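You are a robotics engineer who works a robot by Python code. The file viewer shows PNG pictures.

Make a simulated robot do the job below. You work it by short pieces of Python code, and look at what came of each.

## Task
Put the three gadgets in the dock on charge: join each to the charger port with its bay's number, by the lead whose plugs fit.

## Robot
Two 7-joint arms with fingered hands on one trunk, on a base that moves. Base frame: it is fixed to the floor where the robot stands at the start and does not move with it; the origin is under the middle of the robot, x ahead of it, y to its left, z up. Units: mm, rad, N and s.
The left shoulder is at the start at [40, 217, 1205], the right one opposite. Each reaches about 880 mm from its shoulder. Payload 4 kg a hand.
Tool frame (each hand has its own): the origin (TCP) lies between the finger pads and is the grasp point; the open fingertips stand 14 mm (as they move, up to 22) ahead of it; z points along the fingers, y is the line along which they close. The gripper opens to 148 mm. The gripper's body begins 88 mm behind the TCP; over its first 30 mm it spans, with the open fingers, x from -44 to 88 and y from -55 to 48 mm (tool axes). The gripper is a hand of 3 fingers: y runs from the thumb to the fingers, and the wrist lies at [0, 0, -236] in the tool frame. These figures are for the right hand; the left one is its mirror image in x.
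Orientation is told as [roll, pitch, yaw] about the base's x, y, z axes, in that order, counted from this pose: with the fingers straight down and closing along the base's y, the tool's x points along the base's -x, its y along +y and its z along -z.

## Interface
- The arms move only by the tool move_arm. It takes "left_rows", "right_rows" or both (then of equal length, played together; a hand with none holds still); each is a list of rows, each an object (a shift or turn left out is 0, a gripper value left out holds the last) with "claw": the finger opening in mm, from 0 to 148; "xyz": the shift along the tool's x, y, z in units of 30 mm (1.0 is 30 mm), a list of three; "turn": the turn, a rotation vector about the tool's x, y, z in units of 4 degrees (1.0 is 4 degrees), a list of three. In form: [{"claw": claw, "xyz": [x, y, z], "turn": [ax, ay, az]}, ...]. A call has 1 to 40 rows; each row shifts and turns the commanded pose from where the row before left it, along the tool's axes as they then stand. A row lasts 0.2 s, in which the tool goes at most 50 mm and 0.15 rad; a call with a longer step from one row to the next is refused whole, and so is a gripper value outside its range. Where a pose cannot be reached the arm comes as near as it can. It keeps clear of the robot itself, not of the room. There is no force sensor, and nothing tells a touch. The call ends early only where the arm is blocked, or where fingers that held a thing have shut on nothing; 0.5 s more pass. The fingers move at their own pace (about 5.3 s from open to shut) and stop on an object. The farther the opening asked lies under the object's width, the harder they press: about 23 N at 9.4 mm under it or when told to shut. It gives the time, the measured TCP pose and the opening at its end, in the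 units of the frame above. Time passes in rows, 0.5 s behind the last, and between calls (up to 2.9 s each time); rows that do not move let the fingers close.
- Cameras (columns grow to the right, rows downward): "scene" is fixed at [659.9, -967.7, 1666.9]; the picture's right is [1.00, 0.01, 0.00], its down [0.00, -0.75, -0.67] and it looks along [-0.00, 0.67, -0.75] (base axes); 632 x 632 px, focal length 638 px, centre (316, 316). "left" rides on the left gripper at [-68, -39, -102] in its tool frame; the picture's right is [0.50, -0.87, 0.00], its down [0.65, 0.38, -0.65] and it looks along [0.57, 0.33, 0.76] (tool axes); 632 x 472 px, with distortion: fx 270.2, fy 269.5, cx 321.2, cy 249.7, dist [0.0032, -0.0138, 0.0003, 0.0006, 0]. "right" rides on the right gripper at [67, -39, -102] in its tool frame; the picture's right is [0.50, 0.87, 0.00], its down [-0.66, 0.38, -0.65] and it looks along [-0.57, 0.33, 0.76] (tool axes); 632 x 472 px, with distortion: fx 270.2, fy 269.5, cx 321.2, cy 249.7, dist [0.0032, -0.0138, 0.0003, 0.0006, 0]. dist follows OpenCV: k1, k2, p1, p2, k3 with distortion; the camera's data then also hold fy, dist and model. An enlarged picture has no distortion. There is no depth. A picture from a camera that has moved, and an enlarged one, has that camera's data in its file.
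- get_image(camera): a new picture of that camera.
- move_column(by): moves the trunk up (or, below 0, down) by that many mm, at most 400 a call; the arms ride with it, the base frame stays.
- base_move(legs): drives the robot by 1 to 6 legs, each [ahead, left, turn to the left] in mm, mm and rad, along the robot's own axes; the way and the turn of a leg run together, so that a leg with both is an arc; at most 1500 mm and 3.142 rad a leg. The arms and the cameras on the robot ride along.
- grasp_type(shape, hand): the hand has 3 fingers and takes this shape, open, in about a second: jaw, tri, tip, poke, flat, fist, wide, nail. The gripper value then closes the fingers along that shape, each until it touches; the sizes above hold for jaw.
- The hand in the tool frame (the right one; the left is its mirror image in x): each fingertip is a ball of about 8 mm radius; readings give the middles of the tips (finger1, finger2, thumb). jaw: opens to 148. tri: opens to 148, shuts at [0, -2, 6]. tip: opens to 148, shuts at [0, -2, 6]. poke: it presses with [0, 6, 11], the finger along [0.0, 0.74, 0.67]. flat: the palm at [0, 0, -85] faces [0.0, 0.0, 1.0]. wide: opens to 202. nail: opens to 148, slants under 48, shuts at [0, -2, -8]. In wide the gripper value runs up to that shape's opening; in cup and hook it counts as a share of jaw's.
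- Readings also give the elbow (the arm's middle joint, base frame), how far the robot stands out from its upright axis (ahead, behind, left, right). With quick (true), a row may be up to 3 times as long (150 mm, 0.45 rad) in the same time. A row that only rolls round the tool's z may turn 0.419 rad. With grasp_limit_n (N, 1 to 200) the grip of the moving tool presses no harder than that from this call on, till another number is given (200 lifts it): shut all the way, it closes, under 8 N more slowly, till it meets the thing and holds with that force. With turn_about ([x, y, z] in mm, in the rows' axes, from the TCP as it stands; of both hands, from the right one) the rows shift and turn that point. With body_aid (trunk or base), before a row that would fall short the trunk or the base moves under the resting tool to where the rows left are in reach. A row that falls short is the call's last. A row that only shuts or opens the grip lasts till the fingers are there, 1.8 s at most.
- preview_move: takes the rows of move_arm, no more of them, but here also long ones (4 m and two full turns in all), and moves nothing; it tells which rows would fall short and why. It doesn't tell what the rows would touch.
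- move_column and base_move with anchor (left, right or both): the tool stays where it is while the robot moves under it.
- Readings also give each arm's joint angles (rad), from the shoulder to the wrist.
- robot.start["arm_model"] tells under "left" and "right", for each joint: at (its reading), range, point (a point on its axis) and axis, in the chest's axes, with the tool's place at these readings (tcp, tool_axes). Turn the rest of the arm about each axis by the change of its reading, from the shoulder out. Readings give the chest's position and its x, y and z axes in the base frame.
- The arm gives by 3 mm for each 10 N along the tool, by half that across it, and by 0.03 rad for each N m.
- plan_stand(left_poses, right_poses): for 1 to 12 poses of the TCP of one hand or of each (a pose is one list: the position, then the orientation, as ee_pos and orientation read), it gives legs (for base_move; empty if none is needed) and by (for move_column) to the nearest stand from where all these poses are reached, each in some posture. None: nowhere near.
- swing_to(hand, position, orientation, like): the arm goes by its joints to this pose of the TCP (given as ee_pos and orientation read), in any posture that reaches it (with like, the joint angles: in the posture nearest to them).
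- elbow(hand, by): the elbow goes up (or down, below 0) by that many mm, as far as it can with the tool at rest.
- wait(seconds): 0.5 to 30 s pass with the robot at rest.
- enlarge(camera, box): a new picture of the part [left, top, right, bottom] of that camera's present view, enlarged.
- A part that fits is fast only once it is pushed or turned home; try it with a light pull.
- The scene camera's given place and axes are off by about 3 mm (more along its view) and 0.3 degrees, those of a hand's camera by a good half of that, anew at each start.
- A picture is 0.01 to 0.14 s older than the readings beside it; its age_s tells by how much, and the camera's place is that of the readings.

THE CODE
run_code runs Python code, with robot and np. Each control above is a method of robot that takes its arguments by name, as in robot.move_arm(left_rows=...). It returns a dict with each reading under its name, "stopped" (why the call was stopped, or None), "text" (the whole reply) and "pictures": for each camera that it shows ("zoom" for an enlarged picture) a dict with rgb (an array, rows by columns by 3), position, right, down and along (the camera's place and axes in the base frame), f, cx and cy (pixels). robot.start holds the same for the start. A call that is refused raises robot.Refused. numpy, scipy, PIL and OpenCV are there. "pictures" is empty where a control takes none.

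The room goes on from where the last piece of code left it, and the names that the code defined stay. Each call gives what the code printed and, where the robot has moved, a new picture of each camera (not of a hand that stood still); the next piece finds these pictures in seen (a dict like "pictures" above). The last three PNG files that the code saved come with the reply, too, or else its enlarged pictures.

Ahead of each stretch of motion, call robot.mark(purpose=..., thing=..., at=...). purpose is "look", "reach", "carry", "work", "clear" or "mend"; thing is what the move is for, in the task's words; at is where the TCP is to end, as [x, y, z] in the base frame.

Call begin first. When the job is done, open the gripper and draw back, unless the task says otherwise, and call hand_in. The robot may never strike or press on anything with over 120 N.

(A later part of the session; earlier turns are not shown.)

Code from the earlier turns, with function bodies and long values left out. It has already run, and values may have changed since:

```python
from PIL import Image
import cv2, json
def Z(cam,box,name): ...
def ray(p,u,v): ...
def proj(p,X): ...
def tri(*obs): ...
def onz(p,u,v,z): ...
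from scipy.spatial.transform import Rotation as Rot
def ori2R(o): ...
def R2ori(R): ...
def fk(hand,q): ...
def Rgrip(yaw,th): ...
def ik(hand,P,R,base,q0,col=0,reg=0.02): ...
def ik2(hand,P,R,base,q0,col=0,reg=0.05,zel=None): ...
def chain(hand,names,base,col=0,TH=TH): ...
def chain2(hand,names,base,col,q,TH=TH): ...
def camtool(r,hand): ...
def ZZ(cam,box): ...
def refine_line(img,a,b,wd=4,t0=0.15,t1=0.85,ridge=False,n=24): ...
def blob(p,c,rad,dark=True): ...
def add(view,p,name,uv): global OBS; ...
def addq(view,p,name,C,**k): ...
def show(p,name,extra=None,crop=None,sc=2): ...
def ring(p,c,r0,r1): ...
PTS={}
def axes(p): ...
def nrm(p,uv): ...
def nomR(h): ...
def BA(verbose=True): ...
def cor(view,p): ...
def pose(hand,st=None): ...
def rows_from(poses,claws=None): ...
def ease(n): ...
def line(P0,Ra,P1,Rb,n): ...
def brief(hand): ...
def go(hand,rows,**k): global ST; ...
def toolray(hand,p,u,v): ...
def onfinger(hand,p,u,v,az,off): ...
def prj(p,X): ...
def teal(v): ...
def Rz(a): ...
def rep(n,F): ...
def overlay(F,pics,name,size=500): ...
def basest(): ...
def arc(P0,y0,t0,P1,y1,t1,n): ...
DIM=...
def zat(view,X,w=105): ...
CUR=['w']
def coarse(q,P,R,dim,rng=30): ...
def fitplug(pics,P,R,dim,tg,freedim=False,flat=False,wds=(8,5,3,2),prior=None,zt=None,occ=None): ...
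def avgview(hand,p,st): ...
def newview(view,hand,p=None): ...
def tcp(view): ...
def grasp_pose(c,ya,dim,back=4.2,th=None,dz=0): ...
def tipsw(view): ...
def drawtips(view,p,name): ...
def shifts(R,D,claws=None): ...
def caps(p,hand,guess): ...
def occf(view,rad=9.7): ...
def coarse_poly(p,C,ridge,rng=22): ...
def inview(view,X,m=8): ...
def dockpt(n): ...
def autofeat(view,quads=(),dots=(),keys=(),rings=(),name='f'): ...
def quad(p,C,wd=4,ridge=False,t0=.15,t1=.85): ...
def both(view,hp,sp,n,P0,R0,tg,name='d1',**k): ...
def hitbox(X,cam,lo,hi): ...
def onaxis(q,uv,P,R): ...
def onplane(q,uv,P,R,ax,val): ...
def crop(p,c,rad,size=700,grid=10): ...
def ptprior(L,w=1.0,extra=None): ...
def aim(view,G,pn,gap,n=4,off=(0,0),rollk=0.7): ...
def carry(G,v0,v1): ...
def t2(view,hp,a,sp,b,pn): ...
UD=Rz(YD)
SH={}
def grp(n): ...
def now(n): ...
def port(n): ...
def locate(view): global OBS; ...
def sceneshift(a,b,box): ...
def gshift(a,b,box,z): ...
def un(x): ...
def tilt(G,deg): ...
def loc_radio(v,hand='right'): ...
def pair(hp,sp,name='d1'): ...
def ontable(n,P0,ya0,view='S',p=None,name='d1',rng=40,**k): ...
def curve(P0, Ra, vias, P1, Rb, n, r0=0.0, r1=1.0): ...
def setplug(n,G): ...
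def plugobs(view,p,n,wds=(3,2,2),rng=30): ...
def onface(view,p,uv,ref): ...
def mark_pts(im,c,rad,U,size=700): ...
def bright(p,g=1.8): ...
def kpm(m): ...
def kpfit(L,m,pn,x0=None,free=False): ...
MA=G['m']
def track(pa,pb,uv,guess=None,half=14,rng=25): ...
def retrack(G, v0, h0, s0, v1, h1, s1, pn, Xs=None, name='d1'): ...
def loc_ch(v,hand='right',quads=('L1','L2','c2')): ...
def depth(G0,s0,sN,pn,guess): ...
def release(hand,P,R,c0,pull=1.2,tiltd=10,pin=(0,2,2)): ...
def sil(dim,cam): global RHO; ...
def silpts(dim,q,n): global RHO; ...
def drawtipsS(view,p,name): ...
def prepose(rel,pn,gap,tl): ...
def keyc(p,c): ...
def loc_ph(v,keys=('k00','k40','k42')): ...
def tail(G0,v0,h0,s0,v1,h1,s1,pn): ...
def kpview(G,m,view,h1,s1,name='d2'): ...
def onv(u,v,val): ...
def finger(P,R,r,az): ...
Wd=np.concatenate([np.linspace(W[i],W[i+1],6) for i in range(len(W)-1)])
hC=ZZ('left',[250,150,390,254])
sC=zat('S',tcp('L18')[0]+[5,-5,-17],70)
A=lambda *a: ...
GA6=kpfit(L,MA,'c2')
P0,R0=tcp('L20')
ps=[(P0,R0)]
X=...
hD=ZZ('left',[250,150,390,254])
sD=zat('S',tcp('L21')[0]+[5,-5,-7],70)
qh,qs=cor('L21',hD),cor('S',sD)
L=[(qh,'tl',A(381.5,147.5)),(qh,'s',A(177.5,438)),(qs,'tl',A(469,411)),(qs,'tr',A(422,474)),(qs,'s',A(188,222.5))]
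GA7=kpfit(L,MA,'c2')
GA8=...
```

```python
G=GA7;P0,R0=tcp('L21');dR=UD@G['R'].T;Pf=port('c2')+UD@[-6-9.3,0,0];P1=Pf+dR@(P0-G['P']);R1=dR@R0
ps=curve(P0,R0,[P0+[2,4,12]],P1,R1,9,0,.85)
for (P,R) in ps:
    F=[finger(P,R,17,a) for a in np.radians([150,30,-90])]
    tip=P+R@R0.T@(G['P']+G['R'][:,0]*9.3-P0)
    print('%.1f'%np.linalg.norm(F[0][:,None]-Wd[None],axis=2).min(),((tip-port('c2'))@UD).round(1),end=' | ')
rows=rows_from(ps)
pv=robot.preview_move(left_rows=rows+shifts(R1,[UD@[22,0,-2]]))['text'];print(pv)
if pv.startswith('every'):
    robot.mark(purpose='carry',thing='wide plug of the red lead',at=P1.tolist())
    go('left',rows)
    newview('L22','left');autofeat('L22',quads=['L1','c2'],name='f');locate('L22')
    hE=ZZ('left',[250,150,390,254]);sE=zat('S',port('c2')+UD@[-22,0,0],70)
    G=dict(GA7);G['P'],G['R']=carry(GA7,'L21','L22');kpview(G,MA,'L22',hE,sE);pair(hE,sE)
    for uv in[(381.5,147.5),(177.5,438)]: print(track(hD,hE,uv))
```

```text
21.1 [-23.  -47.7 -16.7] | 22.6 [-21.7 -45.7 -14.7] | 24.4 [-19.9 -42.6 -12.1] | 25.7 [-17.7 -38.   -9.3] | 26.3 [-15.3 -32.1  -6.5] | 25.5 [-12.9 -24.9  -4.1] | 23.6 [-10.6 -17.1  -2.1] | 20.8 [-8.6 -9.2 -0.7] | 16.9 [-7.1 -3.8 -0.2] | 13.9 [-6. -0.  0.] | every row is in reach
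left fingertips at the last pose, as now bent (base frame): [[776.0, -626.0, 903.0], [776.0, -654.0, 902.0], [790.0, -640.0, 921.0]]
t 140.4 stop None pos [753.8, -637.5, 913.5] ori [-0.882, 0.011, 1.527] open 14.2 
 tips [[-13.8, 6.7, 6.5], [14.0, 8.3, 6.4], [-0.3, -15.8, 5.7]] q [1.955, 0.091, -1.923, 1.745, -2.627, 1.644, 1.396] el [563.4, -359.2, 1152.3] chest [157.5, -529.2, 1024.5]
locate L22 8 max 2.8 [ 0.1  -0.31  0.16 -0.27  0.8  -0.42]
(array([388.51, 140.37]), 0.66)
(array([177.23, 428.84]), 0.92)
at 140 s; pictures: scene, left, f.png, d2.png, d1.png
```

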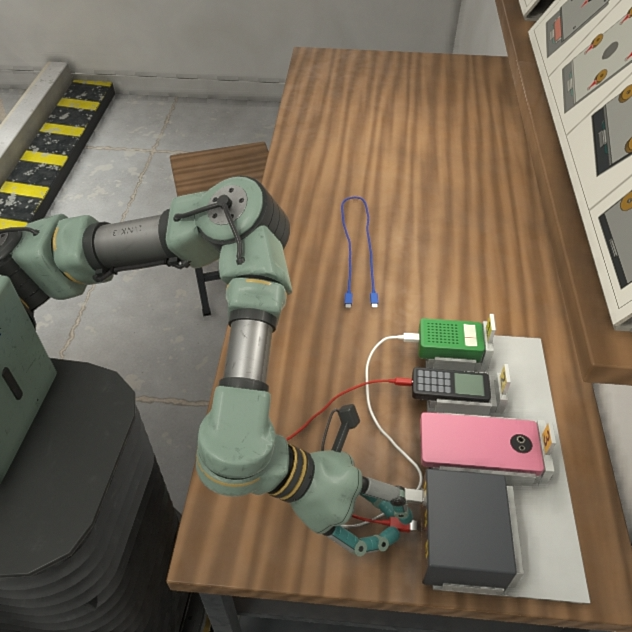

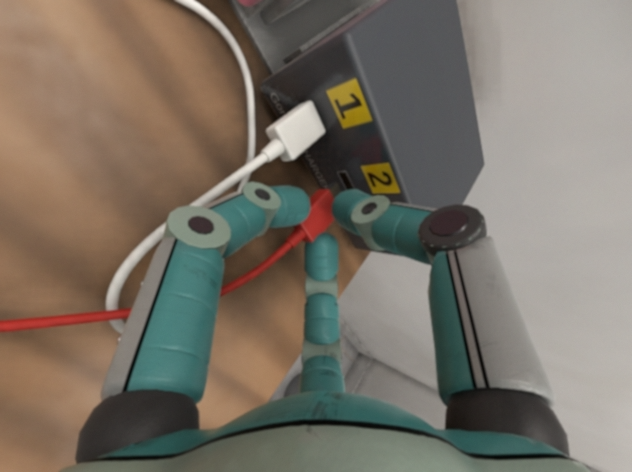

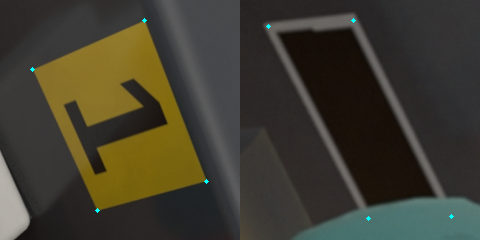

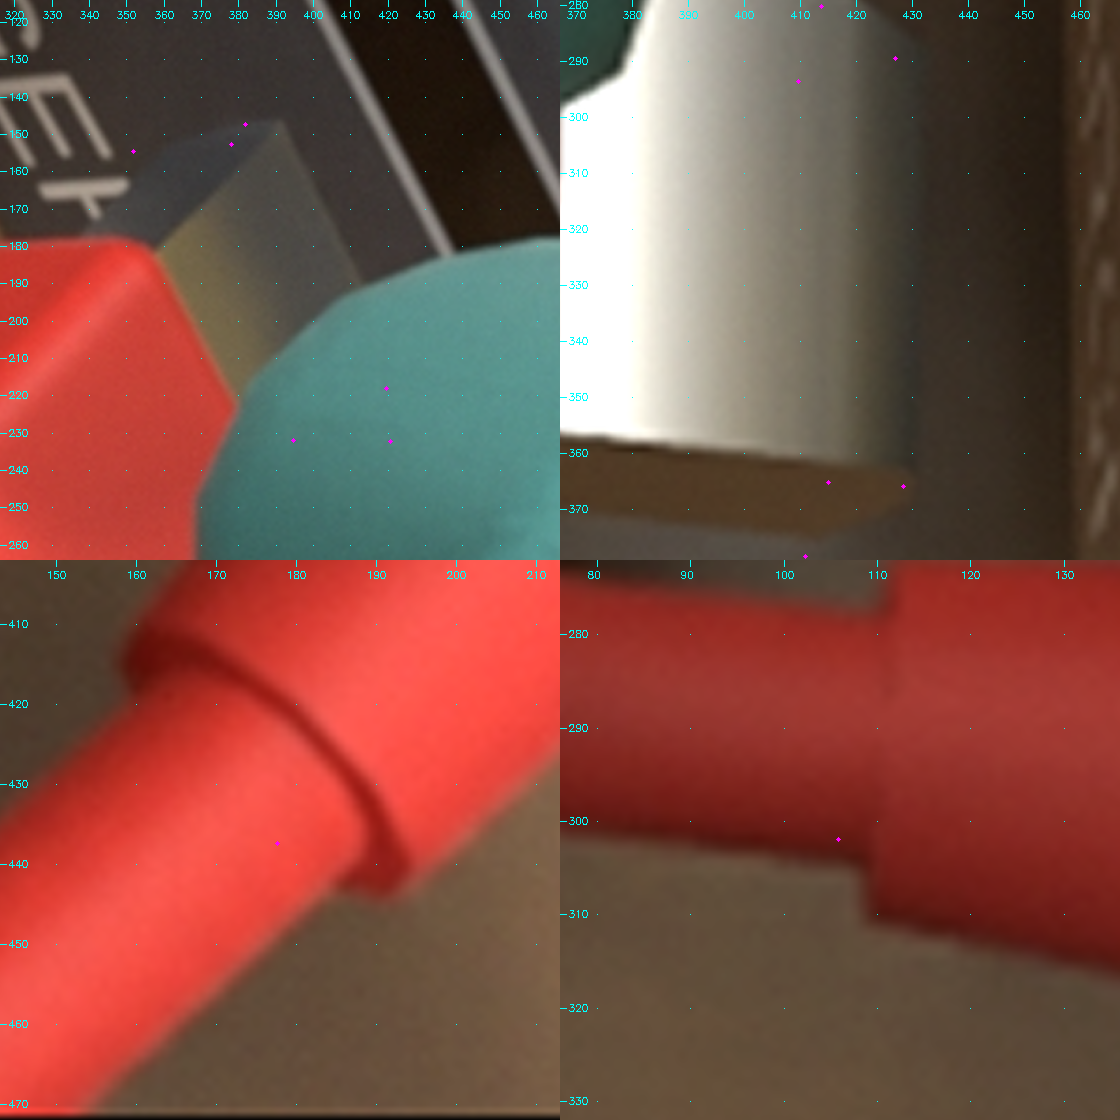

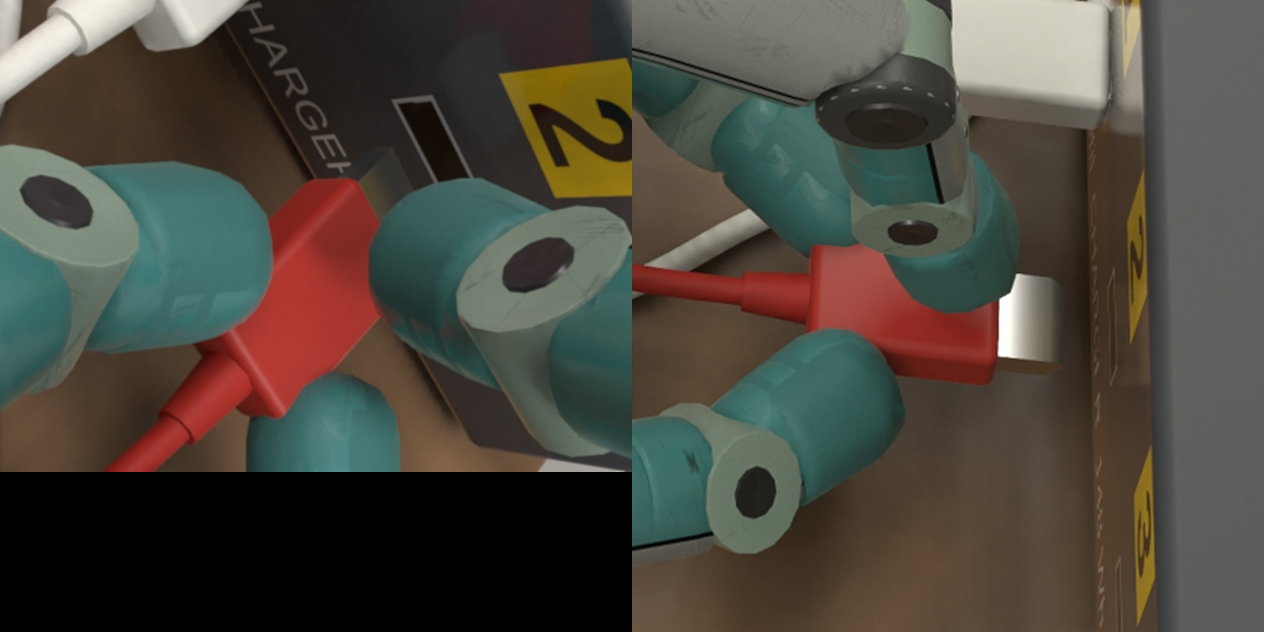

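```python
qh,qs=cor('L22',hE),cor('S',sE)
L=[(qh,'tl',A(391.5,146.3)),(qh,'clb',A(360.5,153.5)),(qh,'s',A(176.5,428.5)),(qs,'tl',A(432,287)),(qs,'tr',A(431,363.3)),(qs,'crb',A(413.5,375.3)),(qs,'s',A(110,291))]
GA9=kpfit(L,MA,'c2');GA9['dim']=np.array(DIM['rA'])
print(((tipsw('L22')-GA9['P'])@GA9['R']).round(1))
GA10=fitplug([qh,qs],GA9['P'],GA9['R'],DIM['rA'],[9.3,12.1,4.5],wds=(4,3,2,2),occ=occf('L22',7.5),prior=ptprior([(q,kpm(MA)[k],u) for q,k,u in L]));rep('rA',GA10);overlay(GA10,[qh,qs],'d1',750)
def relp(G,pn,view): print('tip',(G['P']+G['R'][:,0]*G['tg'][0]-port(pn))@UD,'rpy',Rot.from_matrix(UD.T@G['R']).as_euler('xyz',degrees=True),'pinch',((tipsw(view)-G['P'])@G['R']).round(1).tolist())
relp(GA10,'c2','L22')
```

```text
tip [-6.84 -0.51 -0.46] rpy [-1.67 -0.51 -1.93] res 1.1 
[[-22.4  13.2   3.4]
 [-21.5 -14.6   1.8]
 [ -7.6   0.3  21. ]]
rA [ 775.9  -639.96  901.87] rpy [-0.73 -0.41 -6.48] dim [25.6  15.75  8.88] bottom 897.34 rms 0.42 [25, 20] sd [0.05 0.04 0.07 0.38 0.08 0.05]
tip [-6.8  -0.44 -0.57] rpy [-0.73 -0.41 -1.9 ] pinch [[-22.4, 13.2, 3.3], [-21.6, -14.6, 2.1], [-7.7, 0.6, 21.0]]
at 140 s; pictures: d1.png
```

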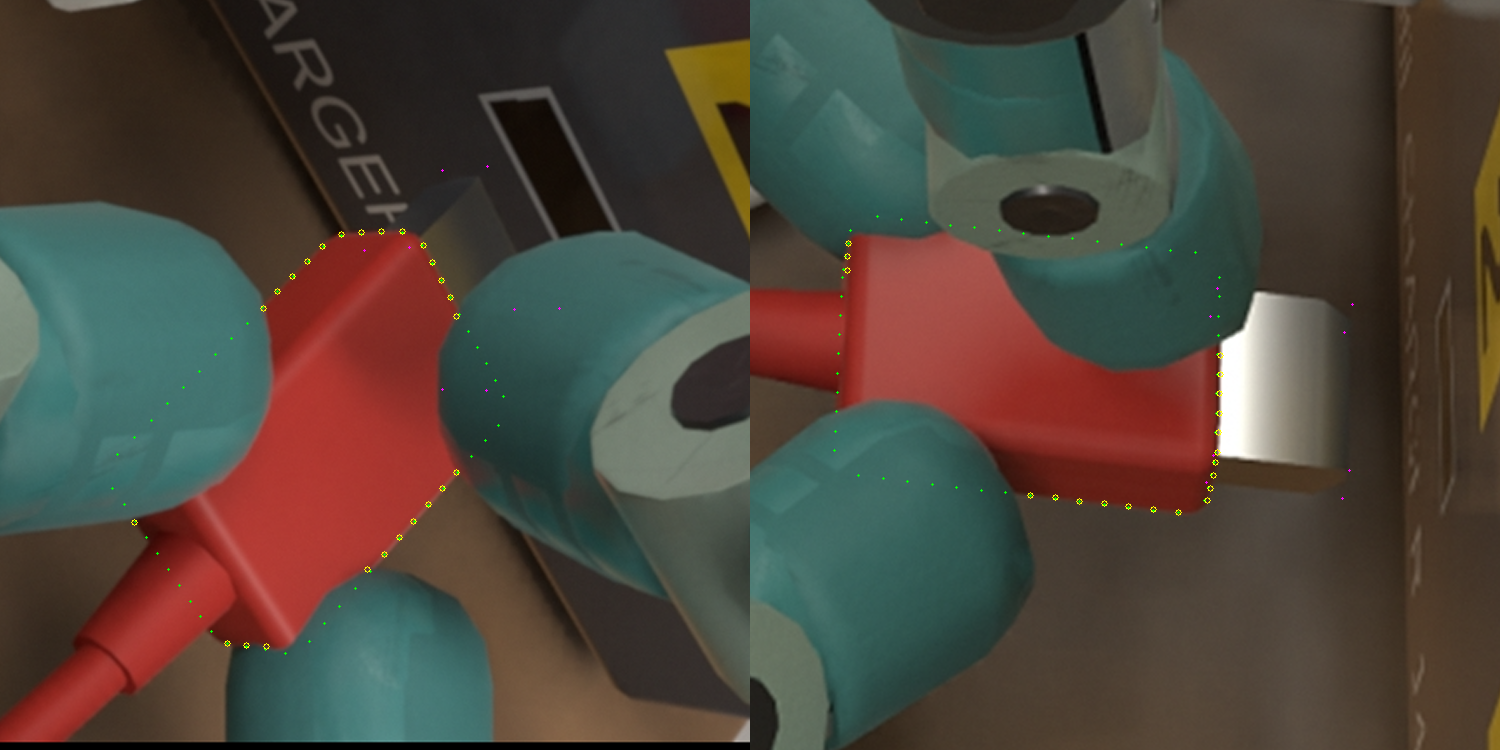

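```python
GA10['m']=GA9['m']
robot.mark(purpose='work',thing='wide plug of the red lead into charger port 2',at=(tcp('L22')[0]+UD@[16,0,0]).tolist())
go('left',aim('L22',GA10,'c2',1.2,n=3))
newview('L23','left');autofeat('L23',quads=['L1'],name='f');locate('L23')
hF=ZZ('left',[250,150,390,254]);sF=zat('S',port('c2')+UD@[-22,0,0],70)
G=dict(GA10);G['P'],G['R']=carry(GA10,'L22','L23');relp(G,'c2','L23');kpview(G,MA,'L23',hF,sF)
GA11=retrack(GA10,'L22',hE,sE,'L23',hF,sF,'c2',Xs=[[-34.77,0,0],[-.4,7.4,1.5]],name=None);pair(hF,sF)
```

```text
t 141.7 stop None pos [760.9, -637.8, 915.8] ori [-0.88, 0.0, 1.558] open 14.4 
 tips [[-12.9, 6.1, 6.0], [14.0, 7.9, 6.0], [-0.3, -15.8, 5.7]] q [1.958, 0.072, -1.929, 1.7, -2.608, 1.656, 1.377] el [559.6, -363.3, 1155.3] chest [157.5, -529.2, 1024.5]
locate L23 4 max 0.9 [-0.23 -0.11  0.02 -0.39  0.14 -0.3 ]
tip [-0.04  1.48  1.51] rpy [-0.12 -0.23 -0.12] pinch [[-22.3, 12.3, 4.1], [-21.6, -14.6, 2.6], [-7.7, 0.6, 21.0]]
0.98 [3.87 6.4 ] | 0.95 [-2.21  4.62] | 0.85 [0.07 0.22] | 0.98 [1.97 5.69] | 
tip [0.03 1.14 1.  ] rpy [-0.12  0.53  0.4 ] res 2.9 
pinch [[-22.3, 12.9, 4.1], [-21.9, -14.0, 2.7], [-8.0, 1.1, 21.3]]
at 142 s; pictures: scene, left, f.png, d2.png, d1.png
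```

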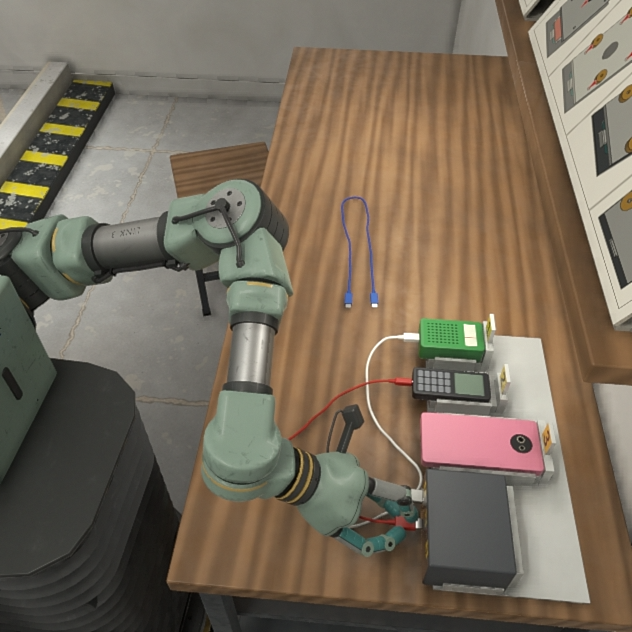

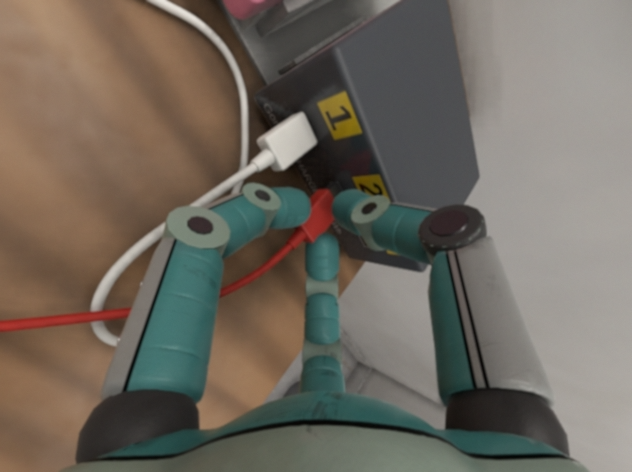

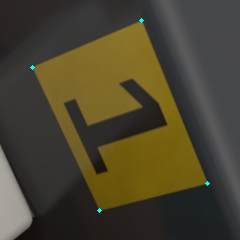

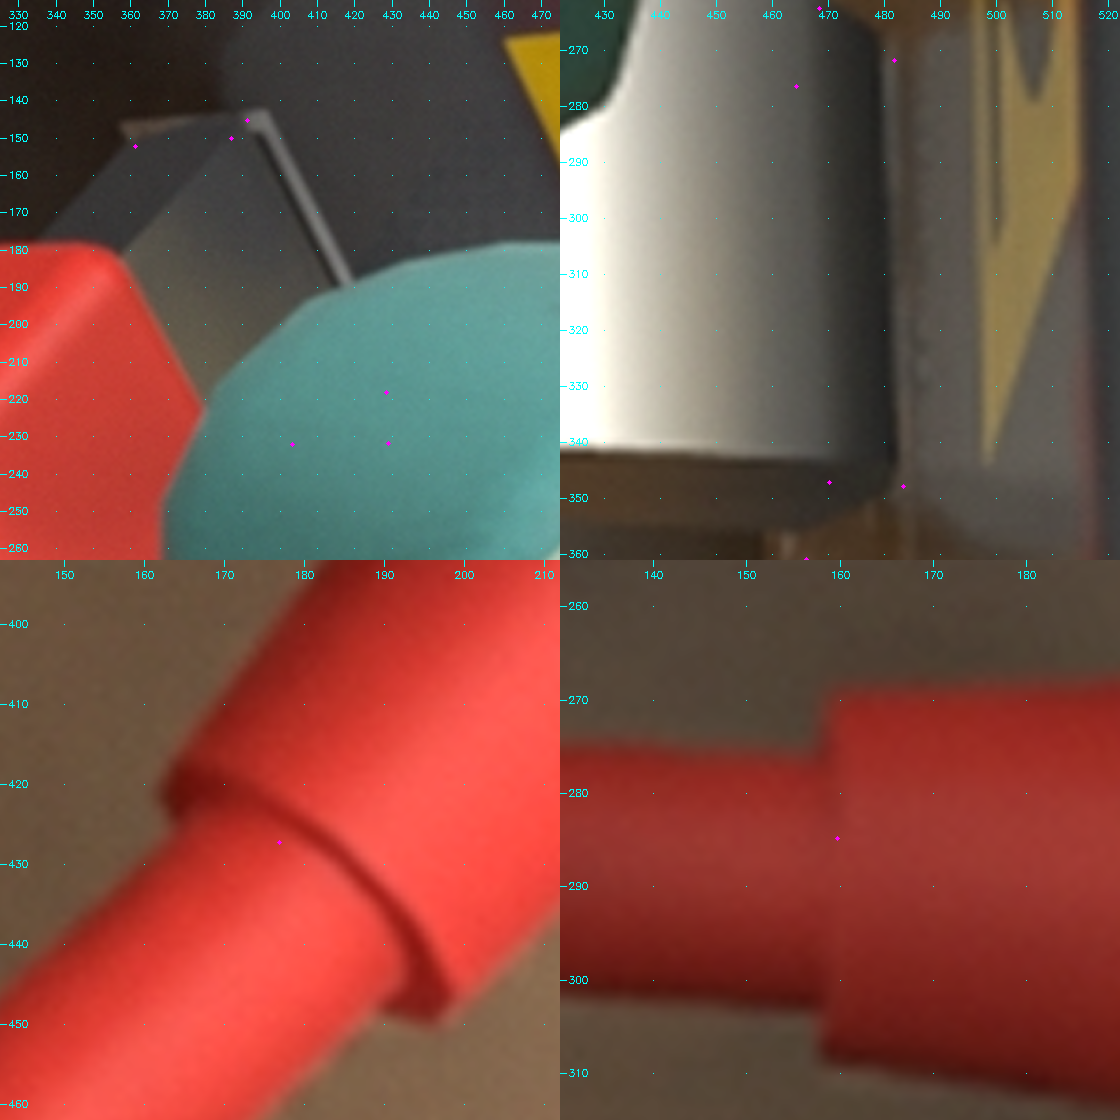

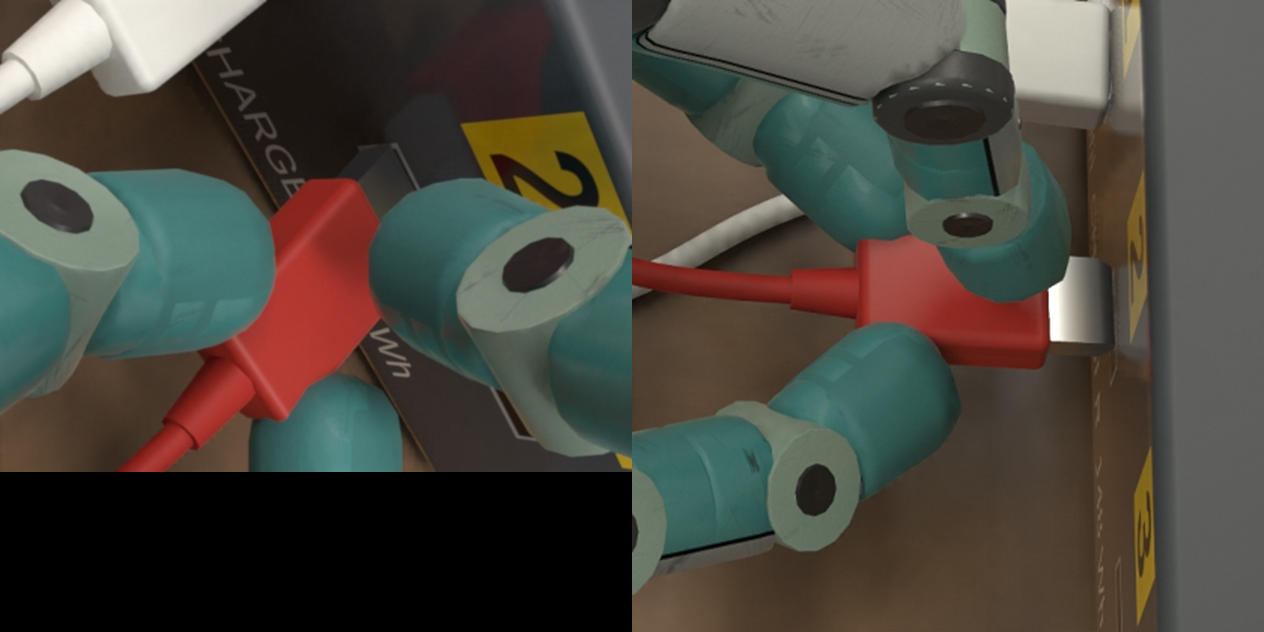

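```python
qh,qs=cor('L23',hF),cor('S',sF)
L=[(qh,'tl',A(391.,145.3)),(qh,'clb',A(360.5,152.5)),(qh,'s',A(180.3,434.5)),(qs,'tl',A(479.5,268)),(qs,'tr',A(482,344)),(qs,'crb',A(465,356)),(qs,'s',A(158,289))]
GA11=kpfit(L,MA,'c2');GA11['dim']=np.array(DIM['rA'])
GA12=fitplug([qh,qs],GA11['P'],GA11['R'],DIM['rA'],[9.3,12.1,4.5],wds=(4,3,2,2),occ=occf('L23',7.5),prior=ptprior([(q,kpm(MA)[k],u) for q,k,u in L]));GA12['m']=GA11['m'];relp(GA12,'c2','L23')
print(prj(qh,np.array([now('c2%d'%i) for i in range(4)])),((np.array([now('c2%d'%i) for i in range(4)])-port('c2'))@UD))
```

```text
tip [-0.36  1.79  2.06] rpy [-0.49 -0.54  1.25] res 1.2 
tip [-0.33  1.88  1.93] rpy [ 1.02 -0.37  1.3 ] pinch [[-21.7, 12.7, 3.5], [-21.7, -14.2, 2.6], [-7.3, 1.1, 20.6]]
[[395.73 145.44]
 [442.53 237.37]
 [406.22 237.28]
 [358.04 145.88]] [[-0.13  6.88  3.32]
 [-0.02 -7.    3.2 ]
 [ 0.04 -7.   -3.23]
 [ 0.11  7.12 -3.29]]
at 142 s; pictures: none, as the robot has not moved
```

```python
P,R=tcp('L23')
go('left',shifts(R,[UD@[-.3,-1.0,-1.1],UD@[0,-.6,-.6]]))
newview('L24','left');autofeat('L24',quads=['L1'],name=None);locate('L24')
hG=ZZ('left',[250,150,390,254]);sG=zat('S',port('c2')+UD@[-22,0,0],70)
G=dict(GA12);G['P'],G['R']=carry(GA12,'L23','L24');relp(G,'c2','L24');kpview(G,MA,'L24',hG,sG)
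GA13=retrack(GA12,'L23',hF,sF,'L24',hG,sG,'c2',Xs=[[-34.77,0,0],[-.4,7.4,1.5]],name=None);pair(hG,sG)
```

```text
t 142.8 stop None pos [759.9, -640.1, 914.4] ori [-0.88, 0.0, 1.557] open 13.7 
 tips [[-12.8, 8.3, 6.2], [14.0, 7.9, 6.0], [-0.3, -15.8, 5.7]] q [1.957, 0.066, -1.927, 1.693, -2.608, 1.656, 1.377] el [560.8, -369.1, 1151.6] chest [157.5, -529.2, 1024.5]
locate L24 4 max 0.9 [ 0.31 -0.17  0.07 -0.39  0.56 -0.12]
tip [-0.59 -0.55  1.23] rpy [ 1.   -0.38  1.25] pinch [[-23.0, 12.5, 1.6], [-21.7, -14.2, 2.6], [-7.3, 1.1, 20.6]]
1.0 [-0.38  0.15] | 0.98 [1.82 3.13] | 1.0 [-3.78 -0.46] | 0.99 [0.82 0.79] | 
tip [-0.41 -0.34  0.56] rpy [ 1.   -0.11  1.84] res 0.7 
pinch [[-23.1, 12.7, 2.2], [-22.0, -14.1, 3.1], [-7.6, 1.0, 21.2]]
at 143 s; pictures: scene, d2.png, d1.png
```

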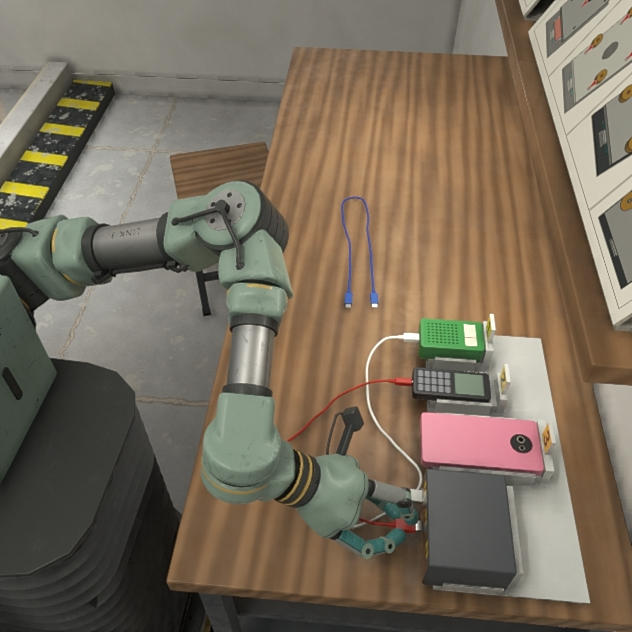

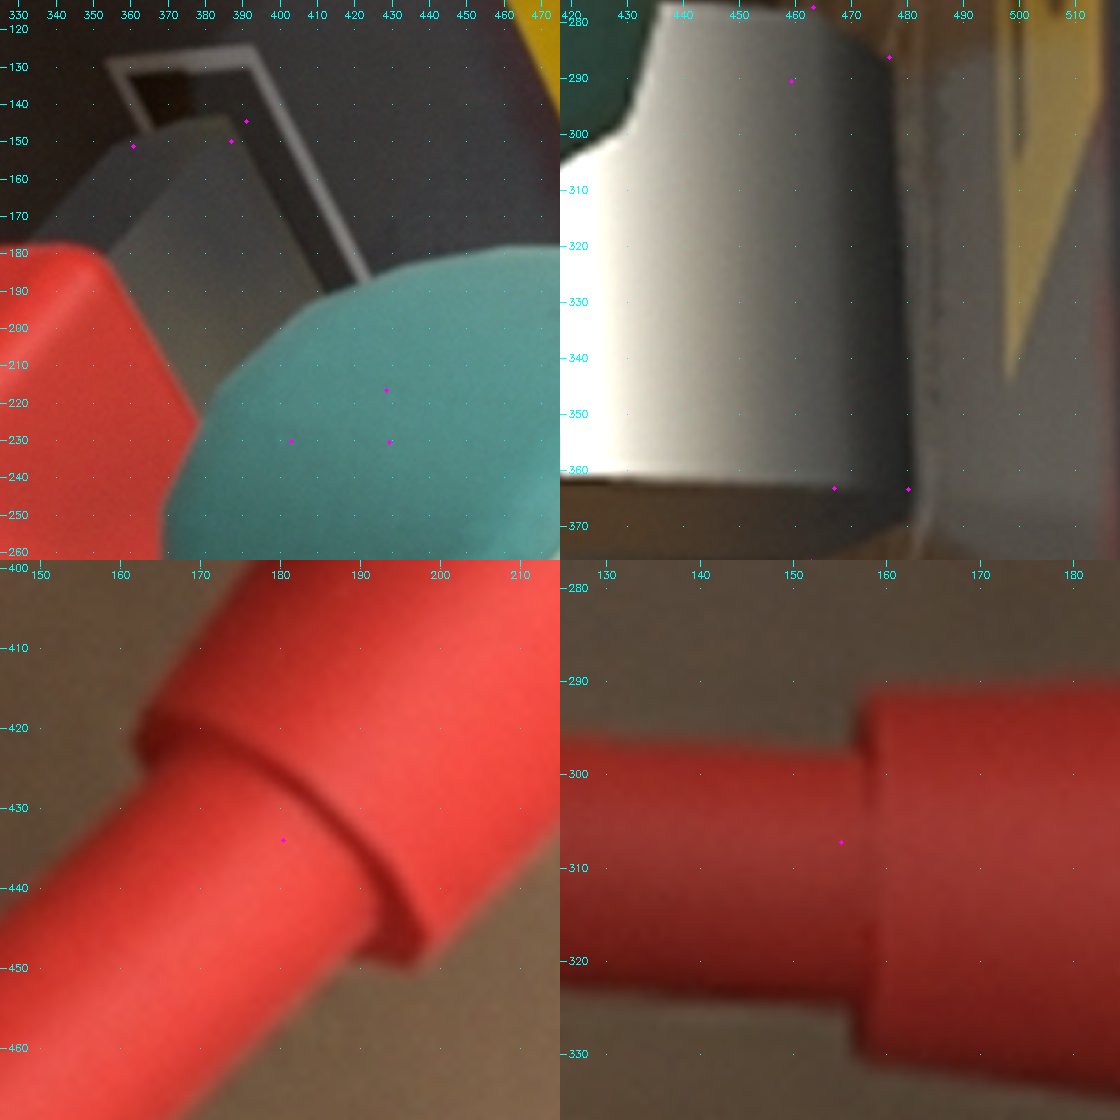

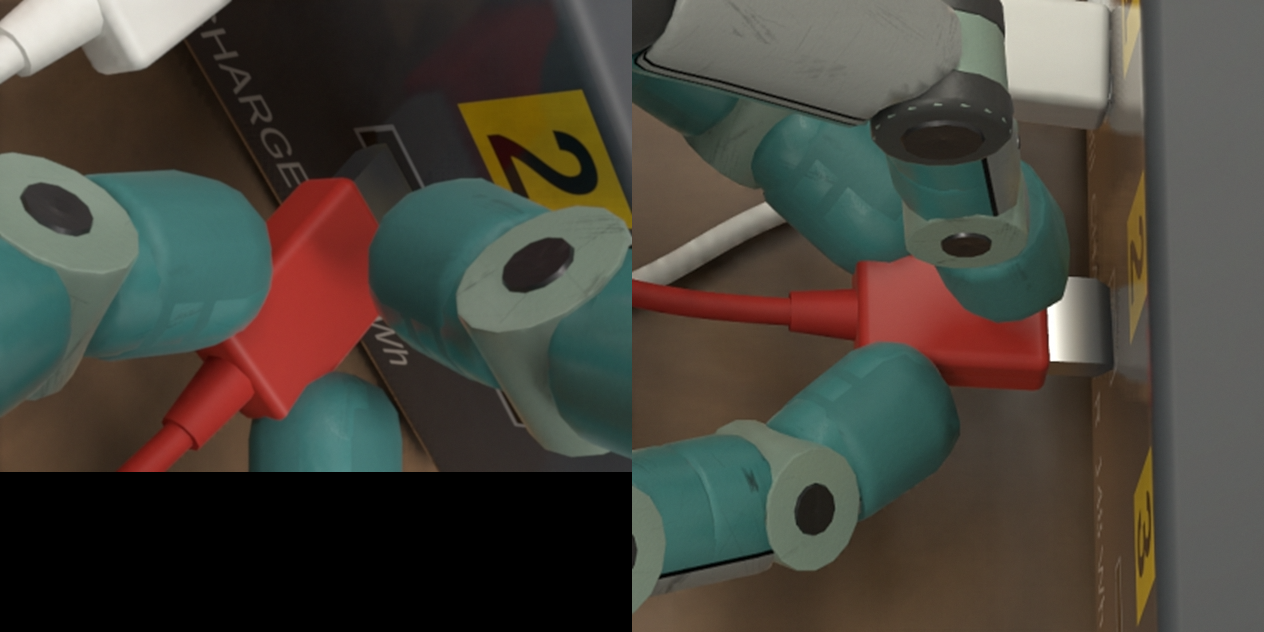

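```python
P,R=tcp('L24')
go('left',shifts(R,[UD@[.8,.4,-.4],UD@[1.5,.2,0],UD@[1.7,.2,0],UD@[1.5,.1,0]]))
newview('L25','left');autofeat('L25',quads=['L1'],name=None);locate('L25')
hH=ZZ('left',[250,150,390,254]);sH=zat('S',port('c2')+UD@[-22,0,0],70)
tail(GA13,'L24',hG,sG,'L25',hH,sH,'c2');pair(hH,sH)
GA14=retrack(GA13,'L24',hG,sG,'L25',hH,sH,'c2',Xs=[[-34.77,0,0],[-.4,7.4,1.5]],name=None)
```

```text
t 144.2 stop None pos [764.4, -640.8, 913.4] ori [-0.875, 0.002, 1.556] open 14.5 
 tips [[-12.8, 8.3, 6.2], [13.3, 7.6, 5.4], [-0.3, -15.8, 5.7]] q [1.948, 0.066, -1.927, 1.676, -2.604, 1.644, 1.367] el [565.7, -369.2, 1153.7] chest [156.3, -530.2, 1025.3]
locate L25 4 max 0.9 [ 0.13 -0.34 -0.38 -0.03  0.28 -0.08]
gap 6.44 tail side -1.33 up -0.32 res 0.04 0.99 0.98 pinch [-21.74  -1.58   2.12] tcp [-21.13  -1.28  11.94]
0.99 [-4.41  5.16] | 0.98 [-6.27 -3.74] | 1.0 [0.12 4.27] | 0.98 [ 2.09 -1.03] | 
tip [ 3.15 -0.52 -0.31] rpy [ 0.94 -0.21  1.02] res 5.5 
pinch [[-22.6, 12.6, 1.8], [-21.5, -13.5, 3.3], [-6.9, 1.1, 20.8]]
at 144 s; pictures: scene, left, d1.png
```

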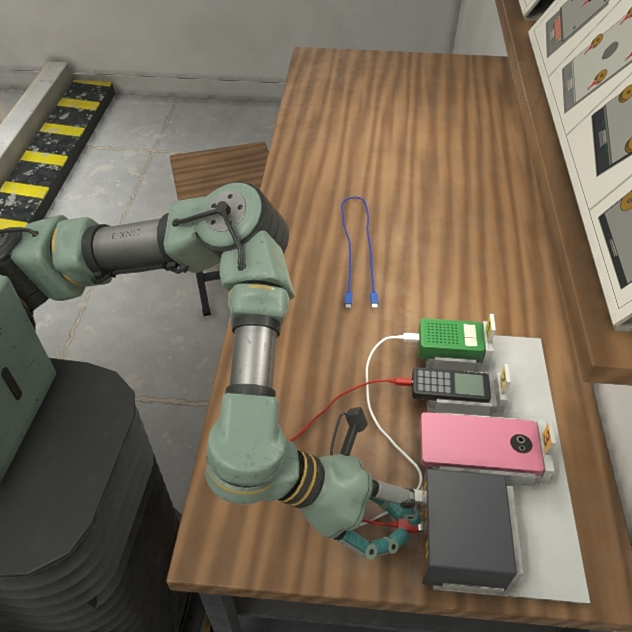

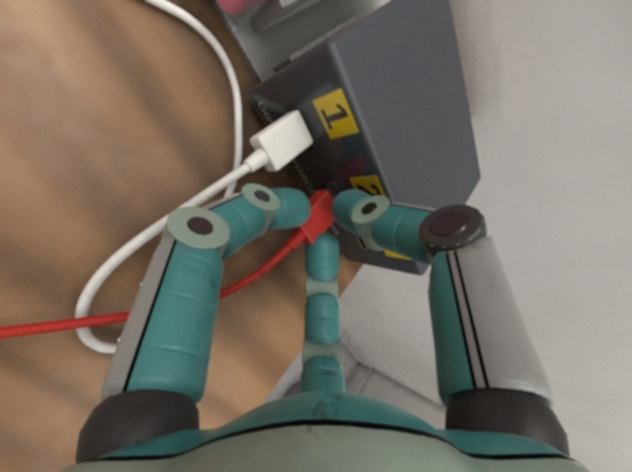

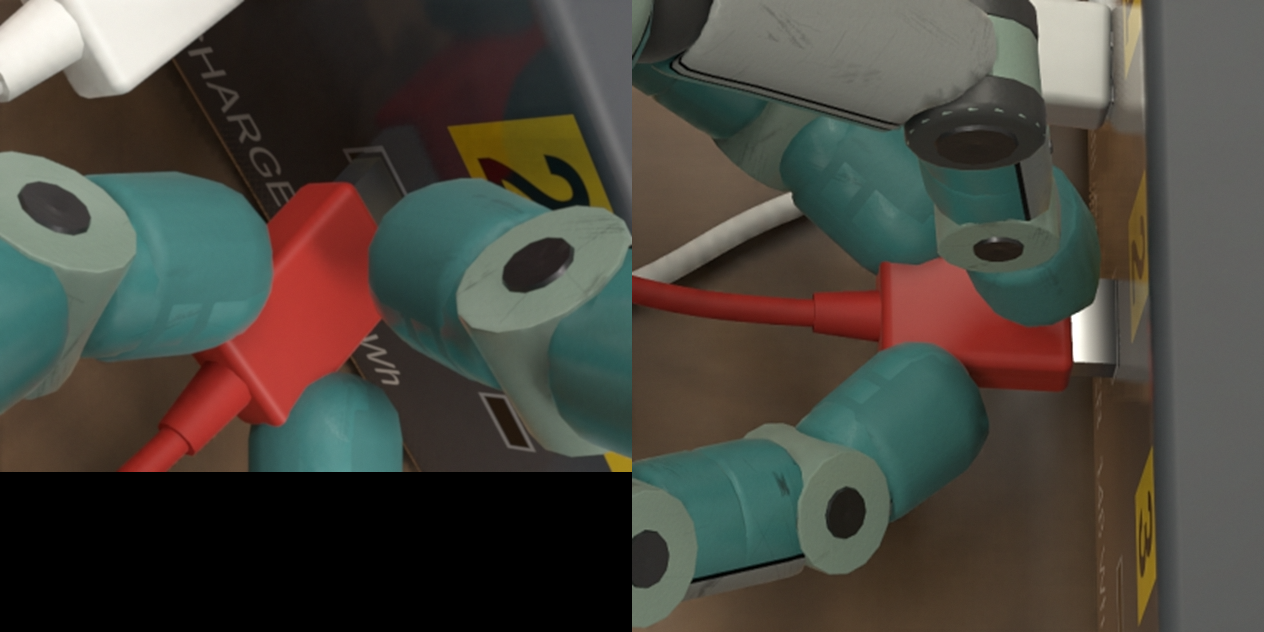

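```python
P,R=tcp('L25')
go('left',shifts(R,[UD@[1.8,.7,-.3],UD@[2.2,.5,-.3],UD@[2.2,0,-.2],UD@[2.2,0,0],UD@[1.8,0,0]]))
newview('L26','left');autofeat('L26',quads=['L1'],name=None);locate('L26')
hI=ZZ('left',[250,150,390,254]);sI=zat('S',port('c2')+UD@[-22,0,0],70)
tail(GA13,'L24',hG,sG,'L26',hI,sI,'c2');pair(hI,sI);print(depth(GA13,sG,sI,'c2',9))
print('charger shift',gshift(sG,sI,[490,430,560,630],920))
```

```text
t 145.9 stop None pos [771.7, -641.5, 915.6] ori [-0.869, 0.007, 1.561] open 12.9 
 tips [[-13.7, 8.8, 5.7], [13.1, 8.0, 6.3], [0.5, -13.2, 5.0]] q [1.936, 0.068, -1.92, 1.637, -2.592, 1.625, 1.346] el [564.3, -369.1, 1144.7] chest [154.9, -528.4, 1024.1]
locate L26 4 max 1.0 [-0.62 -0.54  0.22 -0.19  0.12 -0.5 ]
gap -0.04 tail side -0.25 up -1.53 res 0.18 0.98 0.98 pinch [-21.3   -0.68   1.55] tcp [-20.44  -0.85  11.84]
gap -0.04 side -0.84 match 0.98
charger shift [ 0.37 -0.09  0.  ]
at 146 s; pictures: scene, left, d1.png
```

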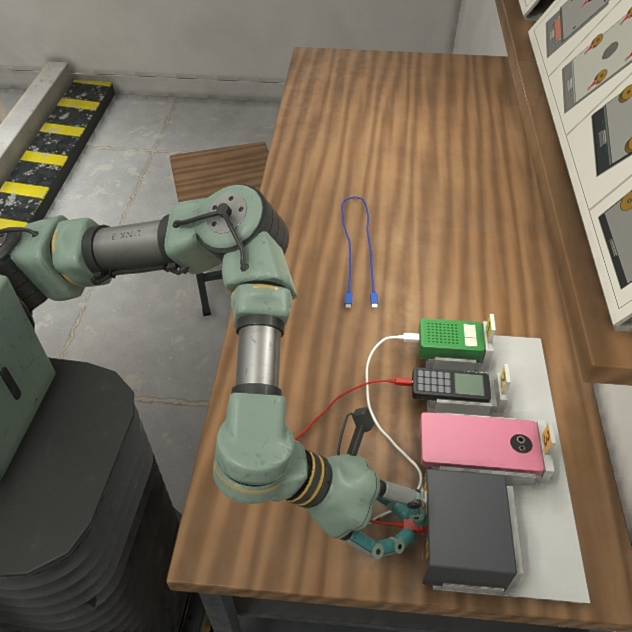

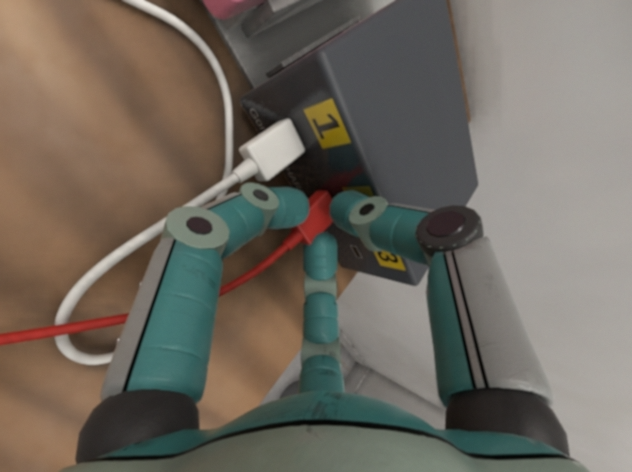

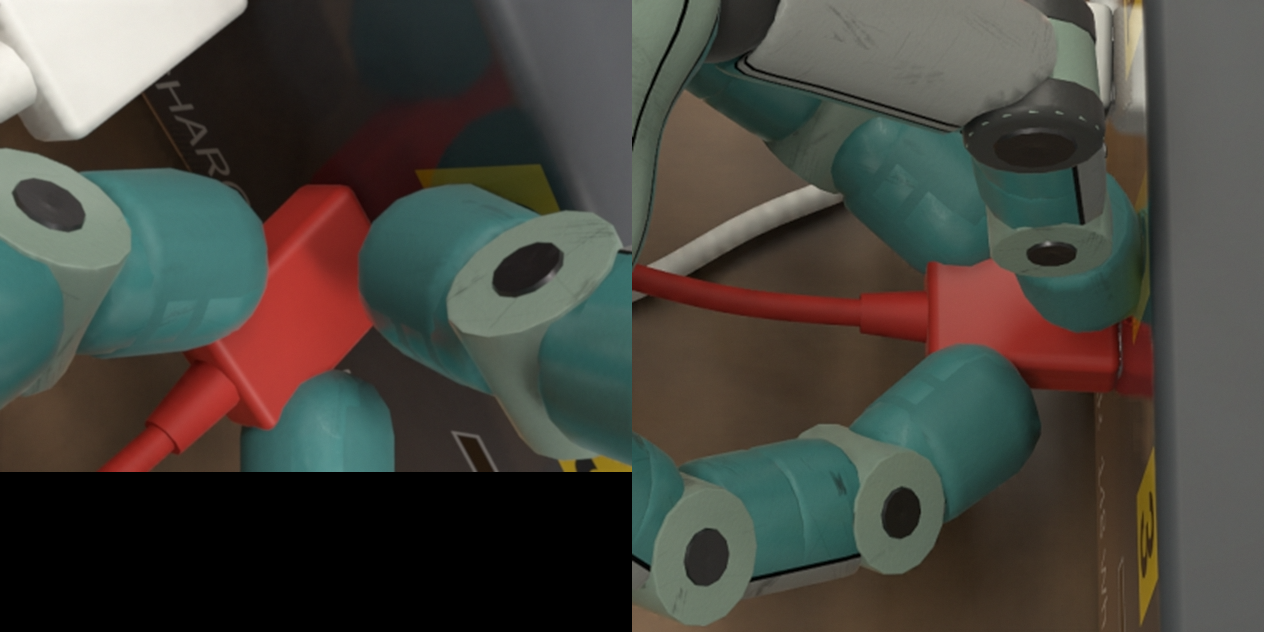

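```python
z=zat('S',port('c2')+UD@[-3,-3,0],30)
im1=Image.fromarray(bright(z,1.4)['rgb'] if isinstance(bright(z,1.4),dict) else bright(z,1.4))
im2=Image.fromarray(sG['rgb'][0:270,340:610]).resize((632,632),Image.BICUBIC)
Image.fromarray(np.hstack([np.array(im1),np.array(im2)])).save('d1.png')
print(SH)
print(gshift(sG,sI,[490,430,530,630],915),gshift(sG,sI,[450,430,480,630],880),gshift(sH,sI,[490,430,530,630],915))
```

```text
{'radio': array([-0.32,  0.17,  0.  ]), 'wA': array([-1.44,  1.41,  0.17]), 'ch': array([ 0.12, -0.04,  0.  ]), 'phone': array([-11.  ,   1.79,   0.  ]), 'rA': array([ 160.31, -398.09,    0.04]), 'b2': array([ 0.01,  0.03, -0.04]), 'b1': array([0., 0., 0.])}
[ 0.38 -0.08  0.  ] [ 0.35 -0.1   0.  ] [ 0.21 -0.08  0.  ]
at 146 s; pictures: d1.png
```

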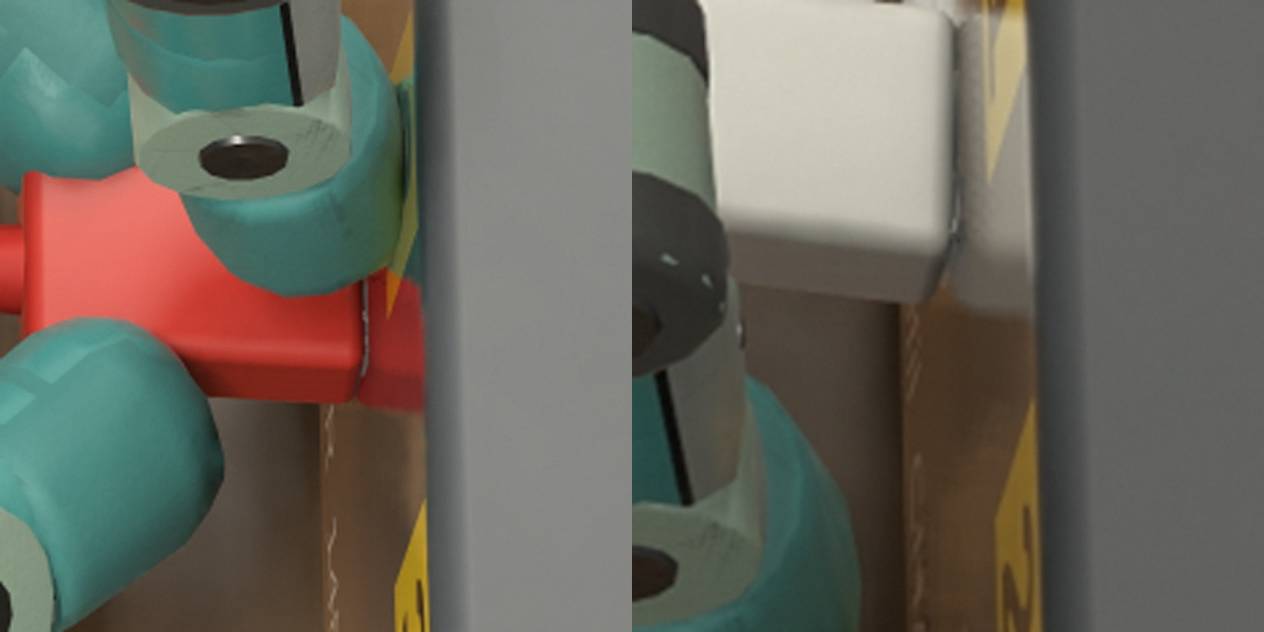

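```python
P,R=tcp('L26')
go('left',shifts(R,[UD@[1.8,0,0],UD@[.2,0,0],UD@[-2.6,0,0],UD@[-3,0,.3],UD@[-2.4,0,.3]]))
newview('L27','left')
hJ=ZZ('left',[250,150,390,254]);sJ=zat('S',port('c2')+UD@[-22,0,0],70)
d=gshift(sG,sJ,[490,430,530,630],915);print('charger shift',d)
SH0=SH['ch'].copy();SH['ch']=SH0+d
autofeat('L27',quads=['L1'],name=None);locate('L27')
tail(GA13,'L24',hG,sG,'L27',hJ,sJ,'c2');pair(hJ,sJ)
```

```text
t 147.6 stop None pos [770.2, -639.2, 913.7] ori [-0.876, 0.005, 1.559] open 12.9 
 tips [[-13.6, 5.5, 6.4], [14.0, 5.9, 6.4], [-0.1, -15.7, 6.0]] q [1.941, 0.072, -1.923, 1.663, -2.604, 1.637, 1.361] el [565.6, -367.7, 1148.0] chest [156.6, -530.6, 1024.8]
charger shift [ 0.37 -0.1   0.  ]
locate L27 4 max 1.2 [ 0.08 -0.23  0.67 -0.47  0.52 -0.25]
gap 0.21 tail side -0.63 up 0.55 res 0.03 0.98 0.98 pinch [-21.62  -0.22   2.85] tcp [-22.89  -0.06  11.32]
at 148 s; pictures: scene, d1.png
```

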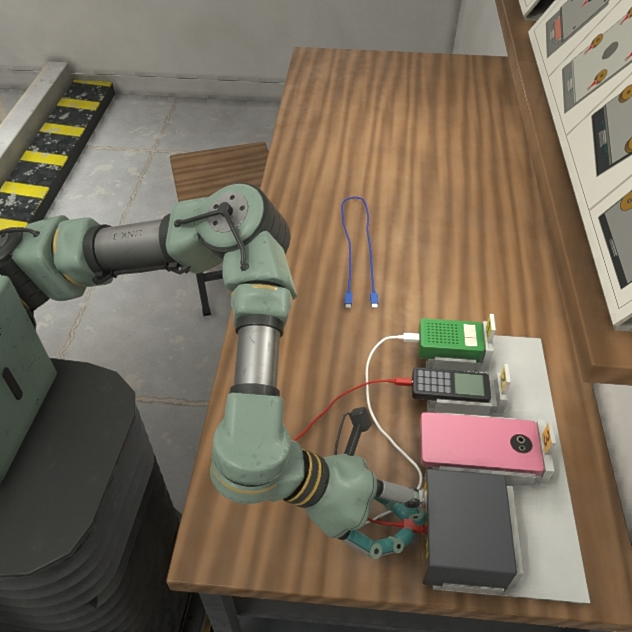

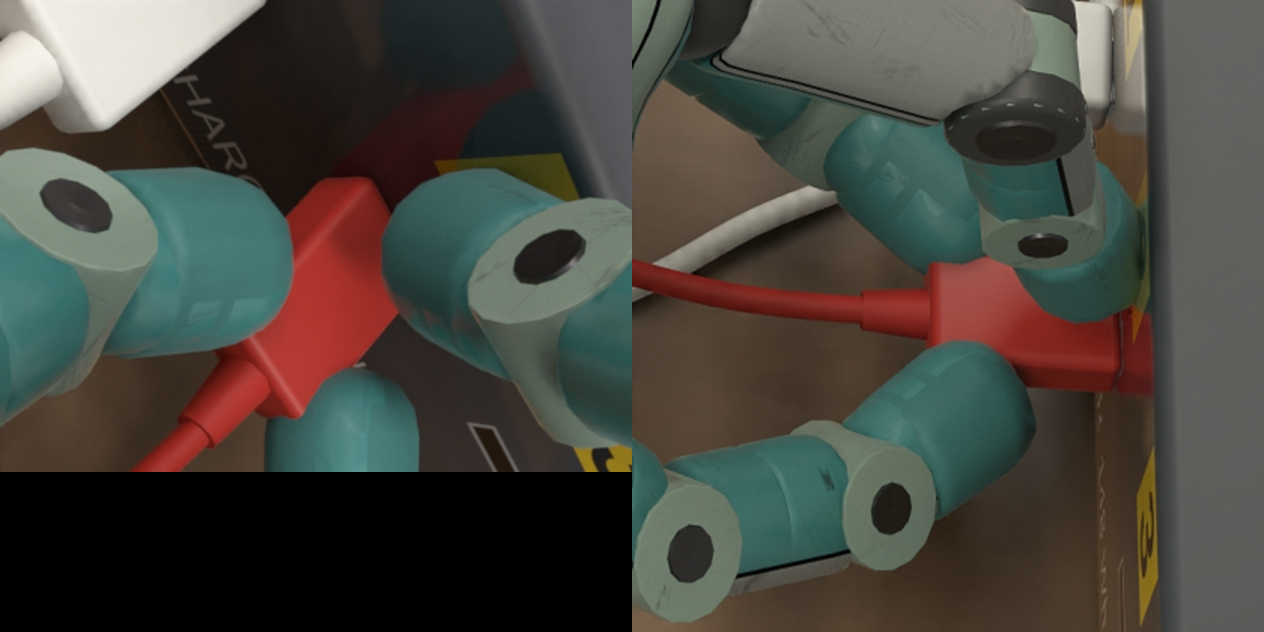

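```python
print(port('ph'),port('pk'),port('ra'),[ (k,((now(k)-port('ph'))@UD).round(1).tolist()) for k in PTS if grp(k)=='phone'])
sPh=zat('S',port('ph')+UD@[35,0,0],150)
z=zat('S',port('ph')+UD@[-5,0,0],70);q=cor('S',z)
im=z['rgb'].copy()
for v in(-25,-20,-15,15,20,25):
    for w in(0,7):
        u=prj(q,port('ph')+UD@[0,v,w])[0];cv2.circle(im,(int(u[0]),int(u[1])),2,(255,255,0) if w else (0,255,255),-1)
Image.fromarray(np.hstack([sPh['rgb'],im])).save('d1.png')
```

```text
[ 798.3  -421.93  900.6 ] [ 801.94 -515.44  900.08] [ 815.45 -341.98  907.62] [('SC0', [61.1, 17.8, 8.2]), ('SC1', [61.1, -18.3, 8.3]), ('SC2', [102.0, -18.4, 8.3]), ('SC3', [102.0, 17.8, 8.2]), ('ph', [0.0, 0.0, 0.0]), ('k00', [11.6, 12.4, 8.1]), ('k02', [11.6, -12.8, 8.1]), ('k42', [50.3, -12.8, 8.2]), ('k40', [50.3, 12.4, 8.1])]
at 148 s; pictures: d1.png
```

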